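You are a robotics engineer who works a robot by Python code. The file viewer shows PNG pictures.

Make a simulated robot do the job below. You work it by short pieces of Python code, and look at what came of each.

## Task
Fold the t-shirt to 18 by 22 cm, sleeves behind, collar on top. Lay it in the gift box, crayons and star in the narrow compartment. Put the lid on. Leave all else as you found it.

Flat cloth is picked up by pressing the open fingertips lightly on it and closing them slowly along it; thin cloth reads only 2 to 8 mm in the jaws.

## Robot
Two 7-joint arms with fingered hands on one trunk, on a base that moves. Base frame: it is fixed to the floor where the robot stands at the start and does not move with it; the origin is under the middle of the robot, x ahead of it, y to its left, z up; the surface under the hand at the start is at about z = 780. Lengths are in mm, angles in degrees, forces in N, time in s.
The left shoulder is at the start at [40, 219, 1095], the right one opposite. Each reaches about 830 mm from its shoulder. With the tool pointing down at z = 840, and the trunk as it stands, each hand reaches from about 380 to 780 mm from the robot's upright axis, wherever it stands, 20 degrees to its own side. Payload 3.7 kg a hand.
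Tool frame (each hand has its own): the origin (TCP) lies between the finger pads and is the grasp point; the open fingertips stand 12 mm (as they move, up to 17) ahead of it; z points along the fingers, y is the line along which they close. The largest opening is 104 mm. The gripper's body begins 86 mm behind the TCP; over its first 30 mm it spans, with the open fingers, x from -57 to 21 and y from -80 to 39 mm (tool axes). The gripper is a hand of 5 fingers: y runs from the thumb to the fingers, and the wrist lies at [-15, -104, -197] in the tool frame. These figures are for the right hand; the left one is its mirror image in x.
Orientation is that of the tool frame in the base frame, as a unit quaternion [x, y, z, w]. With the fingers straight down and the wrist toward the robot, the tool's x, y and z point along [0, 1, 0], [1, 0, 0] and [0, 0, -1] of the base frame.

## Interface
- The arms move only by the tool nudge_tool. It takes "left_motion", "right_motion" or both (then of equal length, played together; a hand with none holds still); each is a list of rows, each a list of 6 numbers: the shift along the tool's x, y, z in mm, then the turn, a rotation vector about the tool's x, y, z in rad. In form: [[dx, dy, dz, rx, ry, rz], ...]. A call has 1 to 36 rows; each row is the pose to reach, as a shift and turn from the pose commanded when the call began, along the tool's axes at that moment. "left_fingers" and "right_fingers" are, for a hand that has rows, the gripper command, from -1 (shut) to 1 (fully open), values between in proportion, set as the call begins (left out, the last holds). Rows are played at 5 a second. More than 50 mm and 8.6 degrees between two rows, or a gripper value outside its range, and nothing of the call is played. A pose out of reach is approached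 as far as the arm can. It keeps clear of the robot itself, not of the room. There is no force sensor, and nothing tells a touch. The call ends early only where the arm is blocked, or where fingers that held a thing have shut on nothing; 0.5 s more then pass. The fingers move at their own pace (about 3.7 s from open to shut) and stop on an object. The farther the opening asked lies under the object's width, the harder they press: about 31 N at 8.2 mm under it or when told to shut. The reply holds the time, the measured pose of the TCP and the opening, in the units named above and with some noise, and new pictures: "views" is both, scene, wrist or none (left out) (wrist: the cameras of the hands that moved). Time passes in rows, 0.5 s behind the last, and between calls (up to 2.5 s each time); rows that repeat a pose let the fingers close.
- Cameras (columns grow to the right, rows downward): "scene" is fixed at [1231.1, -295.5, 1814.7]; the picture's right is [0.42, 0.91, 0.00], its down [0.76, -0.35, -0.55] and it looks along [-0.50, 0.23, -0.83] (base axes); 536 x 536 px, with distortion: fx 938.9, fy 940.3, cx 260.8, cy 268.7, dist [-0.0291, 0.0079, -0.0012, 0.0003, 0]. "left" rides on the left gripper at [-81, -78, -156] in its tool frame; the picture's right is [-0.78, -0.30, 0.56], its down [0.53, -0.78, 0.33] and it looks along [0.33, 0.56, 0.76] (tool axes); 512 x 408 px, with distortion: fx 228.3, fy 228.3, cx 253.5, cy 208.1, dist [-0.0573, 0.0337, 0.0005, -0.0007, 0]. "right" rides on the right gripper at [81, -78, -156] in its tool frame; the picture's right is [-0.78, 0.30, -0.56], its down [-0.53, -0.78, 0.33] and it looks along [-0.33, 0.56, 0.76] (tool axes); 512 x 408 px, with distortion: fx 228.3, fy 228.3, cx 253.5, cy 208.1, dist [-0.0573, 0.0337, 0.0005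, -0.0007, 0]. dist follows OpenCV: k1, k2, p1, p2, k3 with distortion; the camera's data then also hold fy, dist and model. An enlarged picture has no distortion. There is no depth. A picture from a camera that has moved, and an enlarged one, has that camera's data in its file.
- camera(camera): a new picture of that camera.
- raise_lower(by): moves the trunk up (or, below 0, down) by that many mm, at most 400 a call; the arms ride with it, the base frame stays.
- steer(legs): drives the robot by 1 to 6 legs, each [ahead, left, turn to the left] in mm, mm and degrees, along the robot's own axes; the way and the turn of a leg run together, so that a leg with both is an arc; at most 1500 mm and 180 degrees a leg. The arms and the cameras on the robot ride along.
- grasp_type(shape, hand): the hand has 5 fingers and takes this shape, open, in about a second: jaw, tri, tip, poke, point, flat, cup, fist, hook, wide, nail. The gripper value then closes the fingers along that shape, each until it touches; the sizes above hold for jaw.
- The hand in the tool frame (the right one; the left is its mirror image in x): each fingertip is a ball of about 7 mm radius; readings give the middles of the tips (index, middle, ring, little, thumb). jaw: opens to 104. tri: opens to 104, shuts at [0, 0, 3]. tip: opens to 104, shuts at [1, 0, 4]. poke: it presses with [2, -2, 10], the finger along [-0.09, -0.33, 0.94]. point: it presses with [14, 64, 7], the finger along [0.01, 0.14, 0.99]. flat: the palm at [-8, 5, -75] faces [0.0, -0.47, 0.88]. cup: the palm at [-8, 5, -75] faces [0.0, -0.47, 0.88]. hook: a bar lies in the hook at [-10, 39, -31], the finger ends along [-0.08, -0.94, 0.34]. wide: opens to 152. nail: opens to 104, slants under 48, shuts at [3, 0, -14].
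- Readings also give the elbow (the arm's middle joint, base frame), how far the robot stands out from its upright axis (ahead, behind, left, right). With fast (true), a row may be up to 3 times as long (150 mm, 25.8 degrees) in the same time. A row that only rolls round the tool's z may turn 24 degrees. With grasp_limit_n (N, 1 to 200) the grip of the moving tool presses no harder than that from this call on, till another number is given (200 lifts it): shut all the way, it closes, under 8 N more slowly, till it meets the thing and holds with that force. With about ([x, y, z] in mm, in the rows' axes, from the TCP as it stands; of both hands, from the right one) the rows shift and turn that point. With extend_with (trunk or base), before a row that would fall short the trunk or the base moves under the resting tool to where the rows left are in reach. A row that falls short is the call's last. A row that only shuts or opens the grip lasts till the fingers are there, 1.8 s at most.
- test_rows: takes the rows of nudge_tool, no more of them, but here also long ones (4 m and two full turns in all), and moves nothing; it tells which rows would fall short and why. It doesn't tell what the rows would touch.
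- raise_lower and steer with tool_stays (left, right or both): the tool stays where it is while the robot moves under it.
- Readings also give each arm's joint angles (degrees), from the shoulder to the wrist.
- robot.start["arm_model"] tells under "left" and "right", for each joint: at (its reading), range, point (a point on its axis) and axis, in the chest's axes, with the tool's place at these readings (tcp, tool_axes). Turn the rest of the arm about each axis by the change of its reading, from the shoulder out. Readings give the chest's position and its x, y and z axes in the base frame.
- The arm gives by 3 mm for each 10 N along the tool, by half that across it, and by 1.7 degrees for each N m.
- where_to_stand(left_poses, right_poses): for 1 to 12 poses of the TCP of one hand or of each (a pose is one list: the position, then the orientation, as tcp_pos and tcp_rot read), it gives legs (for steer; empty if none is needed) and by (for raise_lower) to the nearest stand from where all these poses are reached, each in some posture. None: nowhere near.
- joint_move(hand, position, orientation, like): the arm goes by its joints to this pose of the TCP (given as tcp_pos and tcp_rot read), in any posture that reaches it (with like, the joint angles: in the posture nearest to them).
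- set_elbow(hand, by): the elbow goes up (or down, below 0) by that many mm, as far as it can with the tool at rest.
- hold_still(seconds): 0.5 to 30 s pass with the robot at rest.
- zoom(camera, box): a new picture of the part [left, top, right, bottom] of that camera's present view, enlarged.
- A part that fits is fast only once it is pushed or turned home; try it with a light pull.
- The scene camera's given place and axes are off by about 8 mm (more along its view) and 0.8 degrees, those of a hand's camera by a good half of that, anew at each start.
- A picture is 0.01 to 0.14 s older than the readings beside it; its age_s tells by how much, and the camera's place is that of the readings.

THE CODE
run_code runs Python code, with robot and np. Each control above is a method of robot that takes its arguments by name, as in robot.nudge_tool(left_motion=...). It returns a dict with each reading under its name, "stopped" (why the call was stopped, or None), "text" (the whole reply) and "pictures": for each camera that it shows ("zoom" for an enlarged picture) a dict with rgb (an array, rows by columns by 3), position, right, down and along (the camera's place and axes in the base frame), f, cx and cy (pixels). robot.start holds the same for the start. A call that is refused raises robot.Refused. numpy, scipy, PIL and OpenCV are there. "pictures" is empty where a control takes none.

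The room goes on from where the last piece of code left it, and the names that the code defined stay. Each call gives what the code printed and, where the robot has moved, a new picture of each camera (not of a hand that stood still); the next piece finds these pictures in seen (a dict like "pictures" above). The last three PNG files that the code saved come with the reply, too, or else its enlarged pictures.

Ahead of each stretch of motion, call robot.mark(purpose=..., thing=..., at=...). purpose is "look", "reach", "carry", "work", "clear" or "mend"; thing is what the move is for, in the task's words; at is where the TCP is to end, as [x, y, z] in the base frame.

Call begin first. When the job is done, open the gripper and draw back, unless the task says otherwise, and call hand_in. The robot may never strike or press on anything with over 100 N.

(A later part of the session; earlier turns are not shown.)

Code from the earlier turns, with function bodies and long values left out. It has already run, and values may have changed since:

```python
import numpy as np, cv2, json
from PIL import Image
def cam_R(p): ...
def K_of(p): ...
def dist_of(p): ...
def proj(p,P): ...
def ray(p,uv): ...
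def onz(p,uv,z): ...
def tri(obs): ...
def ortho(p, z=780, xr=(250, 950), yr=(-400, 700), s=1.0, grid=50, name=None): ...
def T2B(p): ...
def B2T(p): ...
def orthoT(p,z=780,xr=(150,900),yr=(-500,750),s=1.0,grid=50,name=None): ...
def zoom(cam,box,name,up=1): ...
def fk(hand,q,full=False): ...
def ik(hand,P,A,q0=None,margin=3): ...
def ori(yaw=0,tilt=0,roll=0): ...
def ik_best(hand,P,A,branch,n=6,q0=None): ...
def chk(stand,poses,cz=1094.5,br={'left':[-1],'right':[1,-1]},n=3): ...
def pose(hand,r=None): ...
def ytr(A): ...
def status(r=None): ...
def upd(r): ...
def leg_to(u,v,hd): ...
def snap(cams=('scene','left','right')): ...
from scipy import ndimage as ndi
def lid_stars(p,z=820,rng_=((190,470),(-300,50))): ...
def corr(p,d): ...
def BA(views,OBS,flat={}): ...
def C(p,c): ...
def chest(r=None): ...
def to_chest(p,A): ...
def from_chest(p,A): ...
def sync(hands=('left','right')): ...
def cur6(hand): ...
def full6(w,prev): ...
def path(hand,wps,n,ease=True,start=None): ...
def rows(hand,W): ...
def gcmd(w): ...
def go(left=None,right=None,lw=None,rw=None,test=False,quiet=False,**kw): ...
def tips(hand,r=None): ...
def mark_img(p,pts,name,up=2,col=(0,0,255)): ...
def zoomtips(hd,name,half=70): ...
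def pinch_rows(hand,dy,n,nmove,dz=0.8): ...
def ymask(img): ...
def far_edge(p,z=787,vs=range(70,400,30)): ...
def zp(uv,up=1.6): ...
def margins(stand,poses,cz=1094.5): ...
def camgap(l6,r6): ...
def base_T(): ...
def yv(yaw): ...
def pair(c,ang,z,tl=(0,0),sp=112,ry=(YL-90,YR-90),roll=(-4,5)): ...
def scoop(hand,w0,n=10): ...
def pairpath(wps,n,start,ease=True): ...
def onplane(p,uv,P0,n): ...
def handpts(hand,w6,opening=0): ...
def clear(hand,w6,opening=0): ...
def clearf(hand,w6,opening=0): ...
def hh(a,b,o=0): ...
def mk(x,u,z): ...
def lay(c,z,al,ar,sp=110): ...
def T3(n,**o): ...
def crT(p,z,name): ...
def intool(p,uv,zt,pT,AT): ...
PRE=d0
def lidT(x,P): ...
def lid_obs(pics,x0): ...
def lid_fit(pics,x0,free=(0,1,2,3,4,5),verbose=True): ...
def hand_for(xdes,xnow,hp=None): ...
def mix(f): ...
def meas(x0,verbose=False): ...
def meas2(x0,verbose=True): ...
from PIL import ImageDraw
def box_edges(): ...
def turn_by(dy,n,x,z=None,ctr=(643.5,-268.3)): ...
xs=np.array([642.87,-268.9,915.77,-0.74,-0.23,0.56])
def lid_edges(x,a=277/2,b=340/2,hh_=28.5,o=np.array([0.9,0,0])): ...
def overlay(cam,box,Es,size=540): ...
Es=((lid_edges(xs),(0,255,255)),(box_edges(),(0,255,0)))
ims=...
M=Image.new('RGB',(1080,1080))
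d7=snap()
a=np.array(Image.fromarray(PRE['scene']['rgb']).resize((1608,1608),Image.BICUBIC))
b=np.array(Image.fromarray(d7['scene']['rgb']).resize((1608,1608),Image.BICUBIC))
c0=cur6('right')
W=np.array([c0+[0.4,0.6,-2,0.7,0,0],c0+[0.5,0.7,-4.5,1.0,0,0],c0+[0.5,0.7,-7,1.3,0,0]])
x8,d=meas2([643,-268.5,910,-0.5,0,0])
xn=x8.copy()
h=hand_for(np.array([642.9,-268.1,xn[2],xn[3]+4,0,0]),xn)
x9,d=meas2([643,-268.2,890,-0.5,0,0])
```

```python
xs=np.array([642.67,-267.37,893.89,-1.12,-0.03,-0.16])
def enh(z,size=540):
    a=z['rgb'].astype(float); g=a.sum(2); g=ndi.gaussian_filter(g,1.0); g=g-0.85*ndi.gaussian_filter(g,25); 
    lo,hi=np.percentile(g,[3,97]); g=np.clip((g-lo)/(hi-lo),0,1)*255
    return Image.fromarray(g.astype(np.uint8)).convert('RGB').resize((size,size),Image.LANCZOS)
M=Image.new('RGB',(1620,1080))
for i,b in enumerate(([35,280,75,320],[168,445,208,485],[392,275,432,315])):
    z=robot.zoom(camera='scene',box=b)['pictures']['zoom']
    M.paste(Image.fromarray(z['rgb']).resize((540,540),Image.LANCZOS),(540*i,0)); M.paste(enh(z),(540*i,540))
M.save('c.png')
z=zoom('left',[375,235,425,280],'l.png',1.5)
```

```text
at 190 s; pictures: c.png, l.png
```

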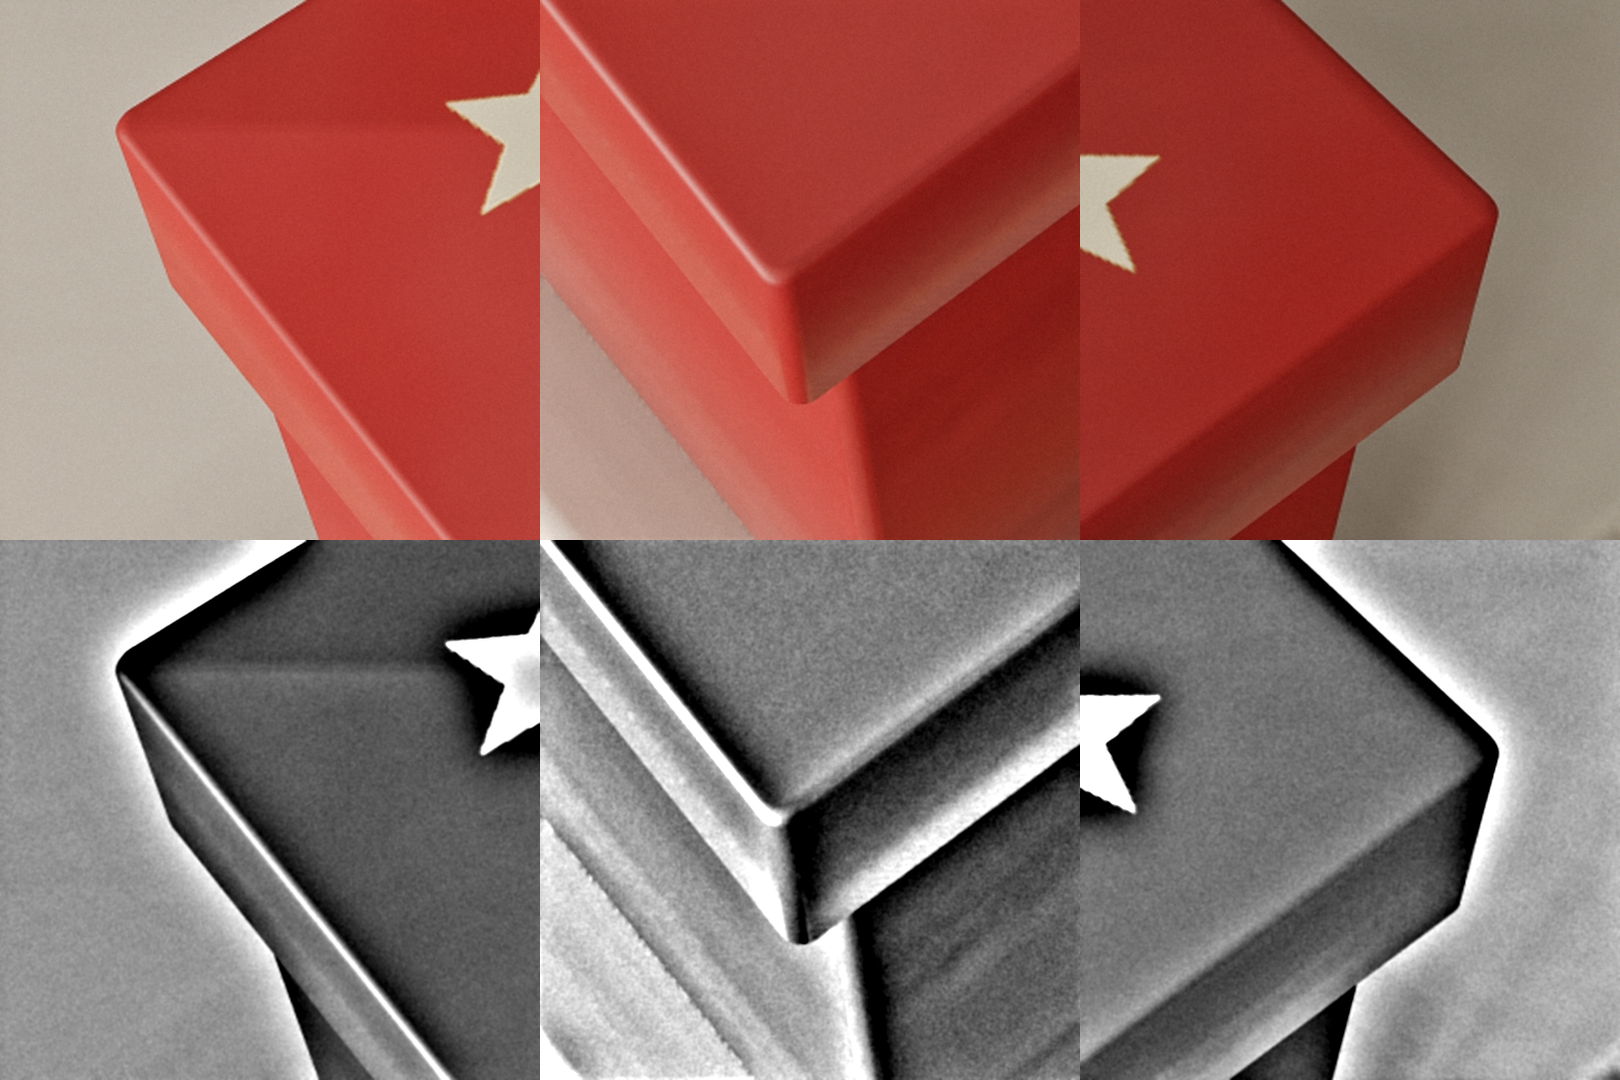

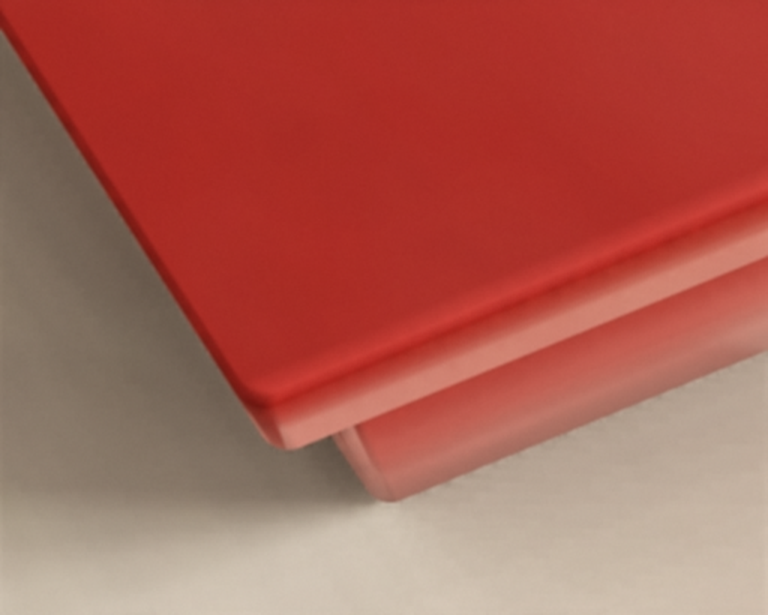

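```python
c0=cur6('right')
r=go(right=np.array([c0+[0,0,-1.8,0,0,0],c0+[0,0,-3.5,0,0,0]]))
x10,d=meas2([643,-267.4,893,-1,0,0])
```

```text
right meas-cmd [ 0.  -0.1  9.7] [-0.4  0.1  0.2]
t 191.0 stopped None | base [ -53.2 -170.6] 0.5 chest z 1092.0 out [750.0, 380.0, 420.0, 350.0]
  left [ 543.7  -11.  1012. ] [ 0.8 -0.   0. ] w 93.4 q [78, 26, -48, 87, 46, -99, 41] elb [ 272.  180. 1046.]
  right [ 645.7 -269.   907.7] [-5.9  1.5 -0.7] w 17.2 q [94, 15, -95, 56, -116, 64, -126] elb [ 300. -448. 1110.]
t 191.0 scene [ 642.95 -267.19  893.68   -1.15   -0.03   -0.17] right [ 643.13 -267.13  892.74   -1.14   -0.07    0.2 ] ages 0.08 0.081
at 191 s; pictures: scene
```

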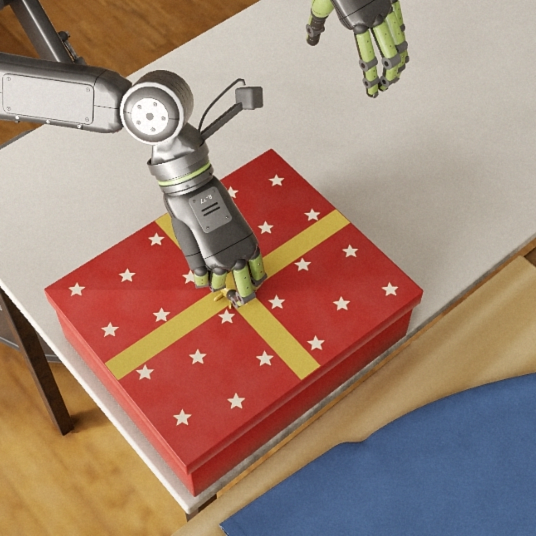

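```python
robot.mark(purpose='clear',thing='lid',at=T2B([470,-310,1020]).tolist())
c0=cur6('right')
W0=np.array([np.r_[c0[:2],z_,c0[3:]] for z_ in (907.5,909,910,912)])
W1=path('right',[[c0[0]-3,c0[1],955,-5,1,-0.5],[595,-281,1005,-4,0,0],[470,-310,1020,-2,0,0]],11,start=W0[-1])
W=np.vstack([W0,W1]); print(W.round(1))
go(right=W,test=True)
r=go(right=W,rw=75)
dF=snap()
Image.fromarray(dF['scene']['rgb']).resize((1072,1072),Image.LANCZOS).save('s.png')
for cs in (['scene'],['right'],['left']):
    try: lid_fit([(dF[c],c) for c in cs],[643,-267.3,893.3,-1.1,0,0])
    except Exception as e: print(cs,e)
Image.fromarray(np.hstack([robot.start['pictures']['scene']['rgb'],dF['scene']['rgb']])).resize((1608,804),Image.LANCZOS).save('cmp.png')
```

```text
[[ 645.7 -268.9  907.5   -5.5    1.4   -0.9]
 [ 645.7 -268.9  909.    -5.5    1.4   -0.9]
 [ 645.7 -268.9  910.    -5.5    1.4   -0.9]
 [ 645.7 -268.9  912.    -5.5    1.4   -0.9]
 [ 645.3 -268.9  927.    -5.3    1.3   -0.7]
 [ 643.8 -268.9  945.7   -5.1    1.1   -0.6]
 [ 639.3 -269.5  965.5   -4.8    0.8   -0.4]
 [ 622.8 -273.8  987.4   -4.5    0.4   -0.2]
 [ 599.7 -279.8 1003.4   -4.1    0.    -0. ]
 [ 577.3 -285.3 1009.4   -3.7    0.     0. ]
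 [ 553.5 -290.9 1013.8   -3.3    0.     0. ]
 [ 529.2 -296.6 1017.    -2.9    0.     0. ]
 [ 506.1 -301.9 1018.9   -2.5    0.     0. ]
 [ 485.7 -306.5 1019.8   -2.2    0.     0. ]
 [ 470.  -310.  1020.    -2.     0.     0. ]]
every row is in reach
right fingertips at the last pose, as now bent (base frame): [[548.0, -161.0, 1016.0], [553.0, -180.0, 1016.0], [537.0, -200.0, 1086.0], [539.0, -212.0, 1091.0], [518.0, -177.0, 1016.0]]
right meas-cmd [ 0.4 -1.  -0.4] [-0.2  0.1  0.1]
t 194.6 stopped None | base [ -53.2 -170.6] 0.5 chest z 1092.1 out [680.0, 380.0, 420.0, 480.0]
  left [ 545.   -11.2 1011.4] [ 0.8 -0.1  0.1] w 93.4 q [78, 26, -48, 87, 46, -99, 41] elb [ 272.  180. 1046.]
  right [ 470.4 -311.  1019.6] [-2.2  0.1  0.1] w 72.6 q [108, 41, -90, 106, -108, 84, -112] elb [ 229. -580. 1171.]
['scene'] 18 x [ 642.95 -267.18  894.36   -1.14   -0.03   -0.17] rms 0.08 sd [0.1  0.08 0.2  0.01 0.03 0.03]
['right'] 15 x [ 641.89 -267.87  893.27   -1.06    0.05    0.09] rms 0.07 sd [0.07 0.03 0.09 0.02 0.03 0.04]
['left'] 9 x [ 643.74 -266.11  894.58   -0.91    0.07    0.27] rms 0.1 sd [0.14 0.08 0.25 0.02 0.09 0.07]
at 195 s; pictures: scene, right, s.png, cmp.png
```

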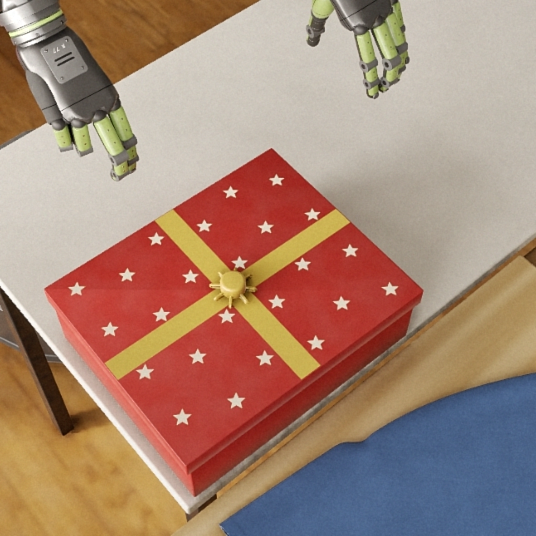

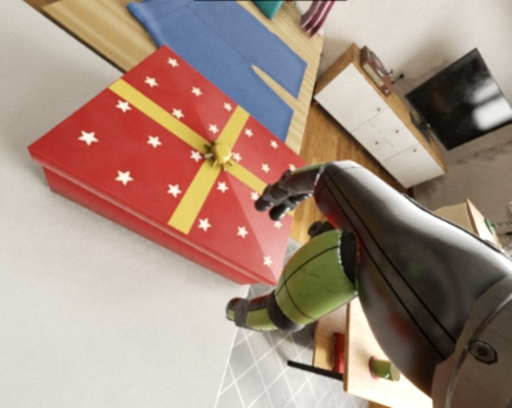

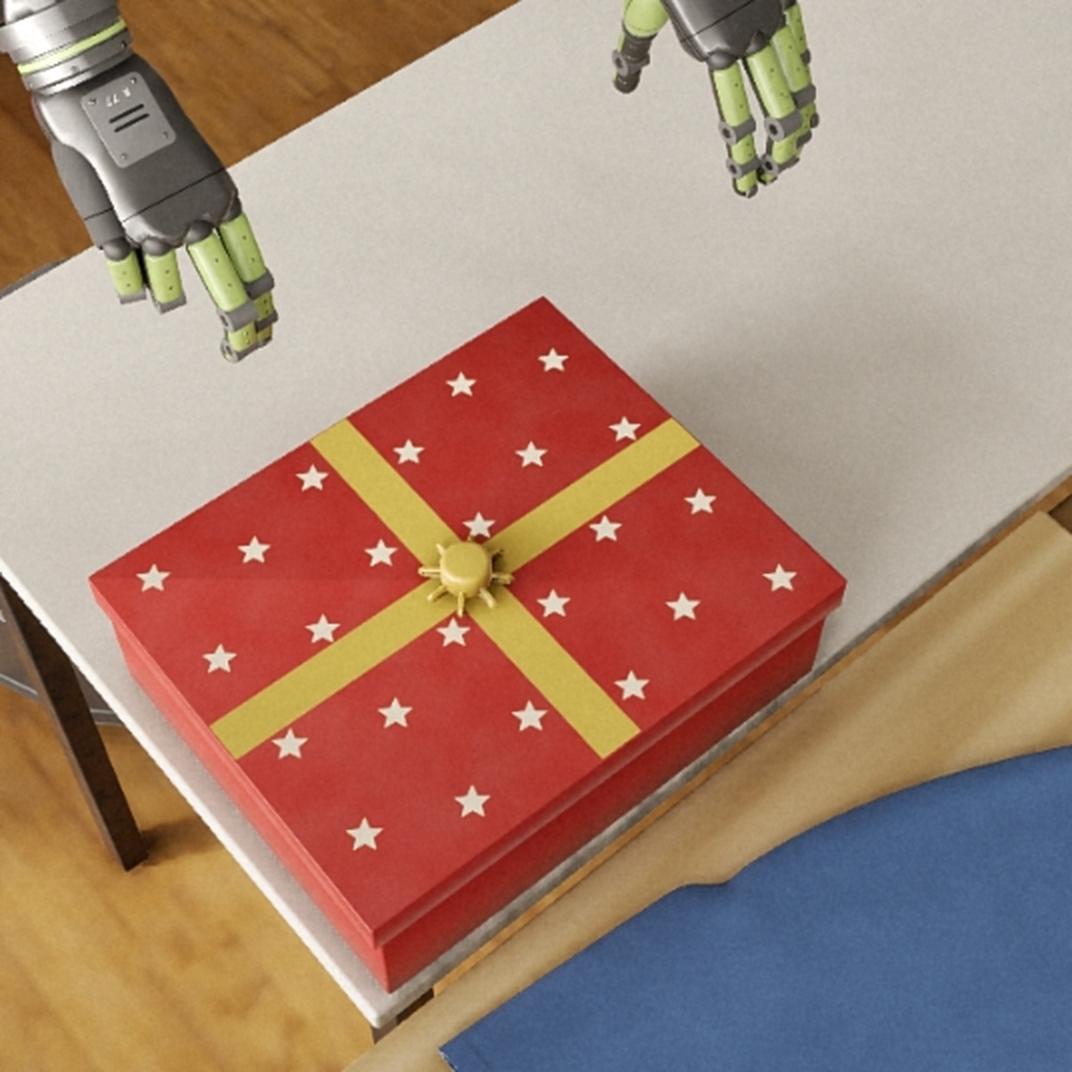

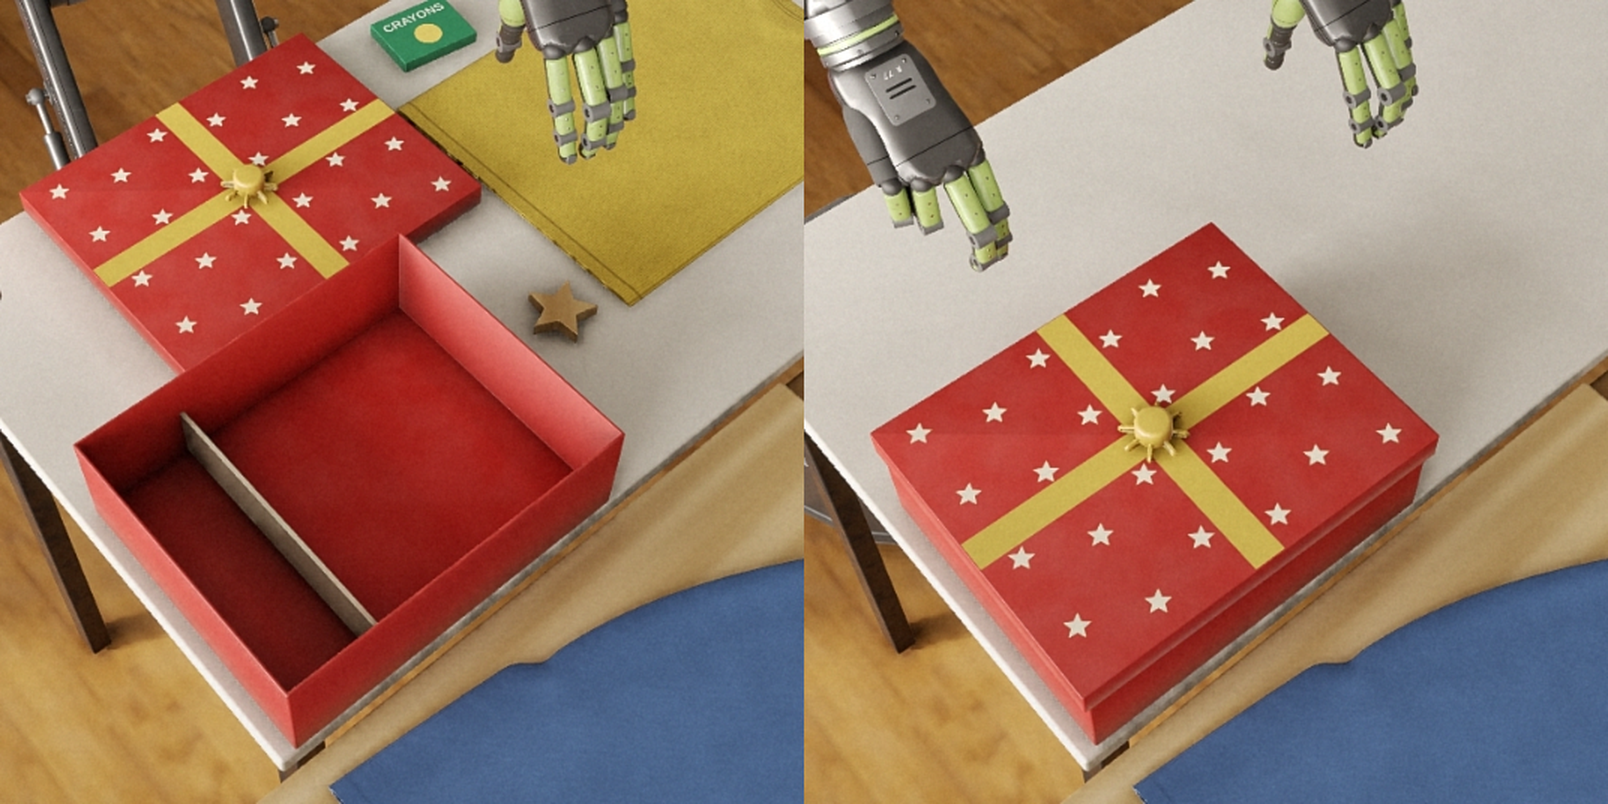

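Request:
hand_in()

```text
Handed in.
```

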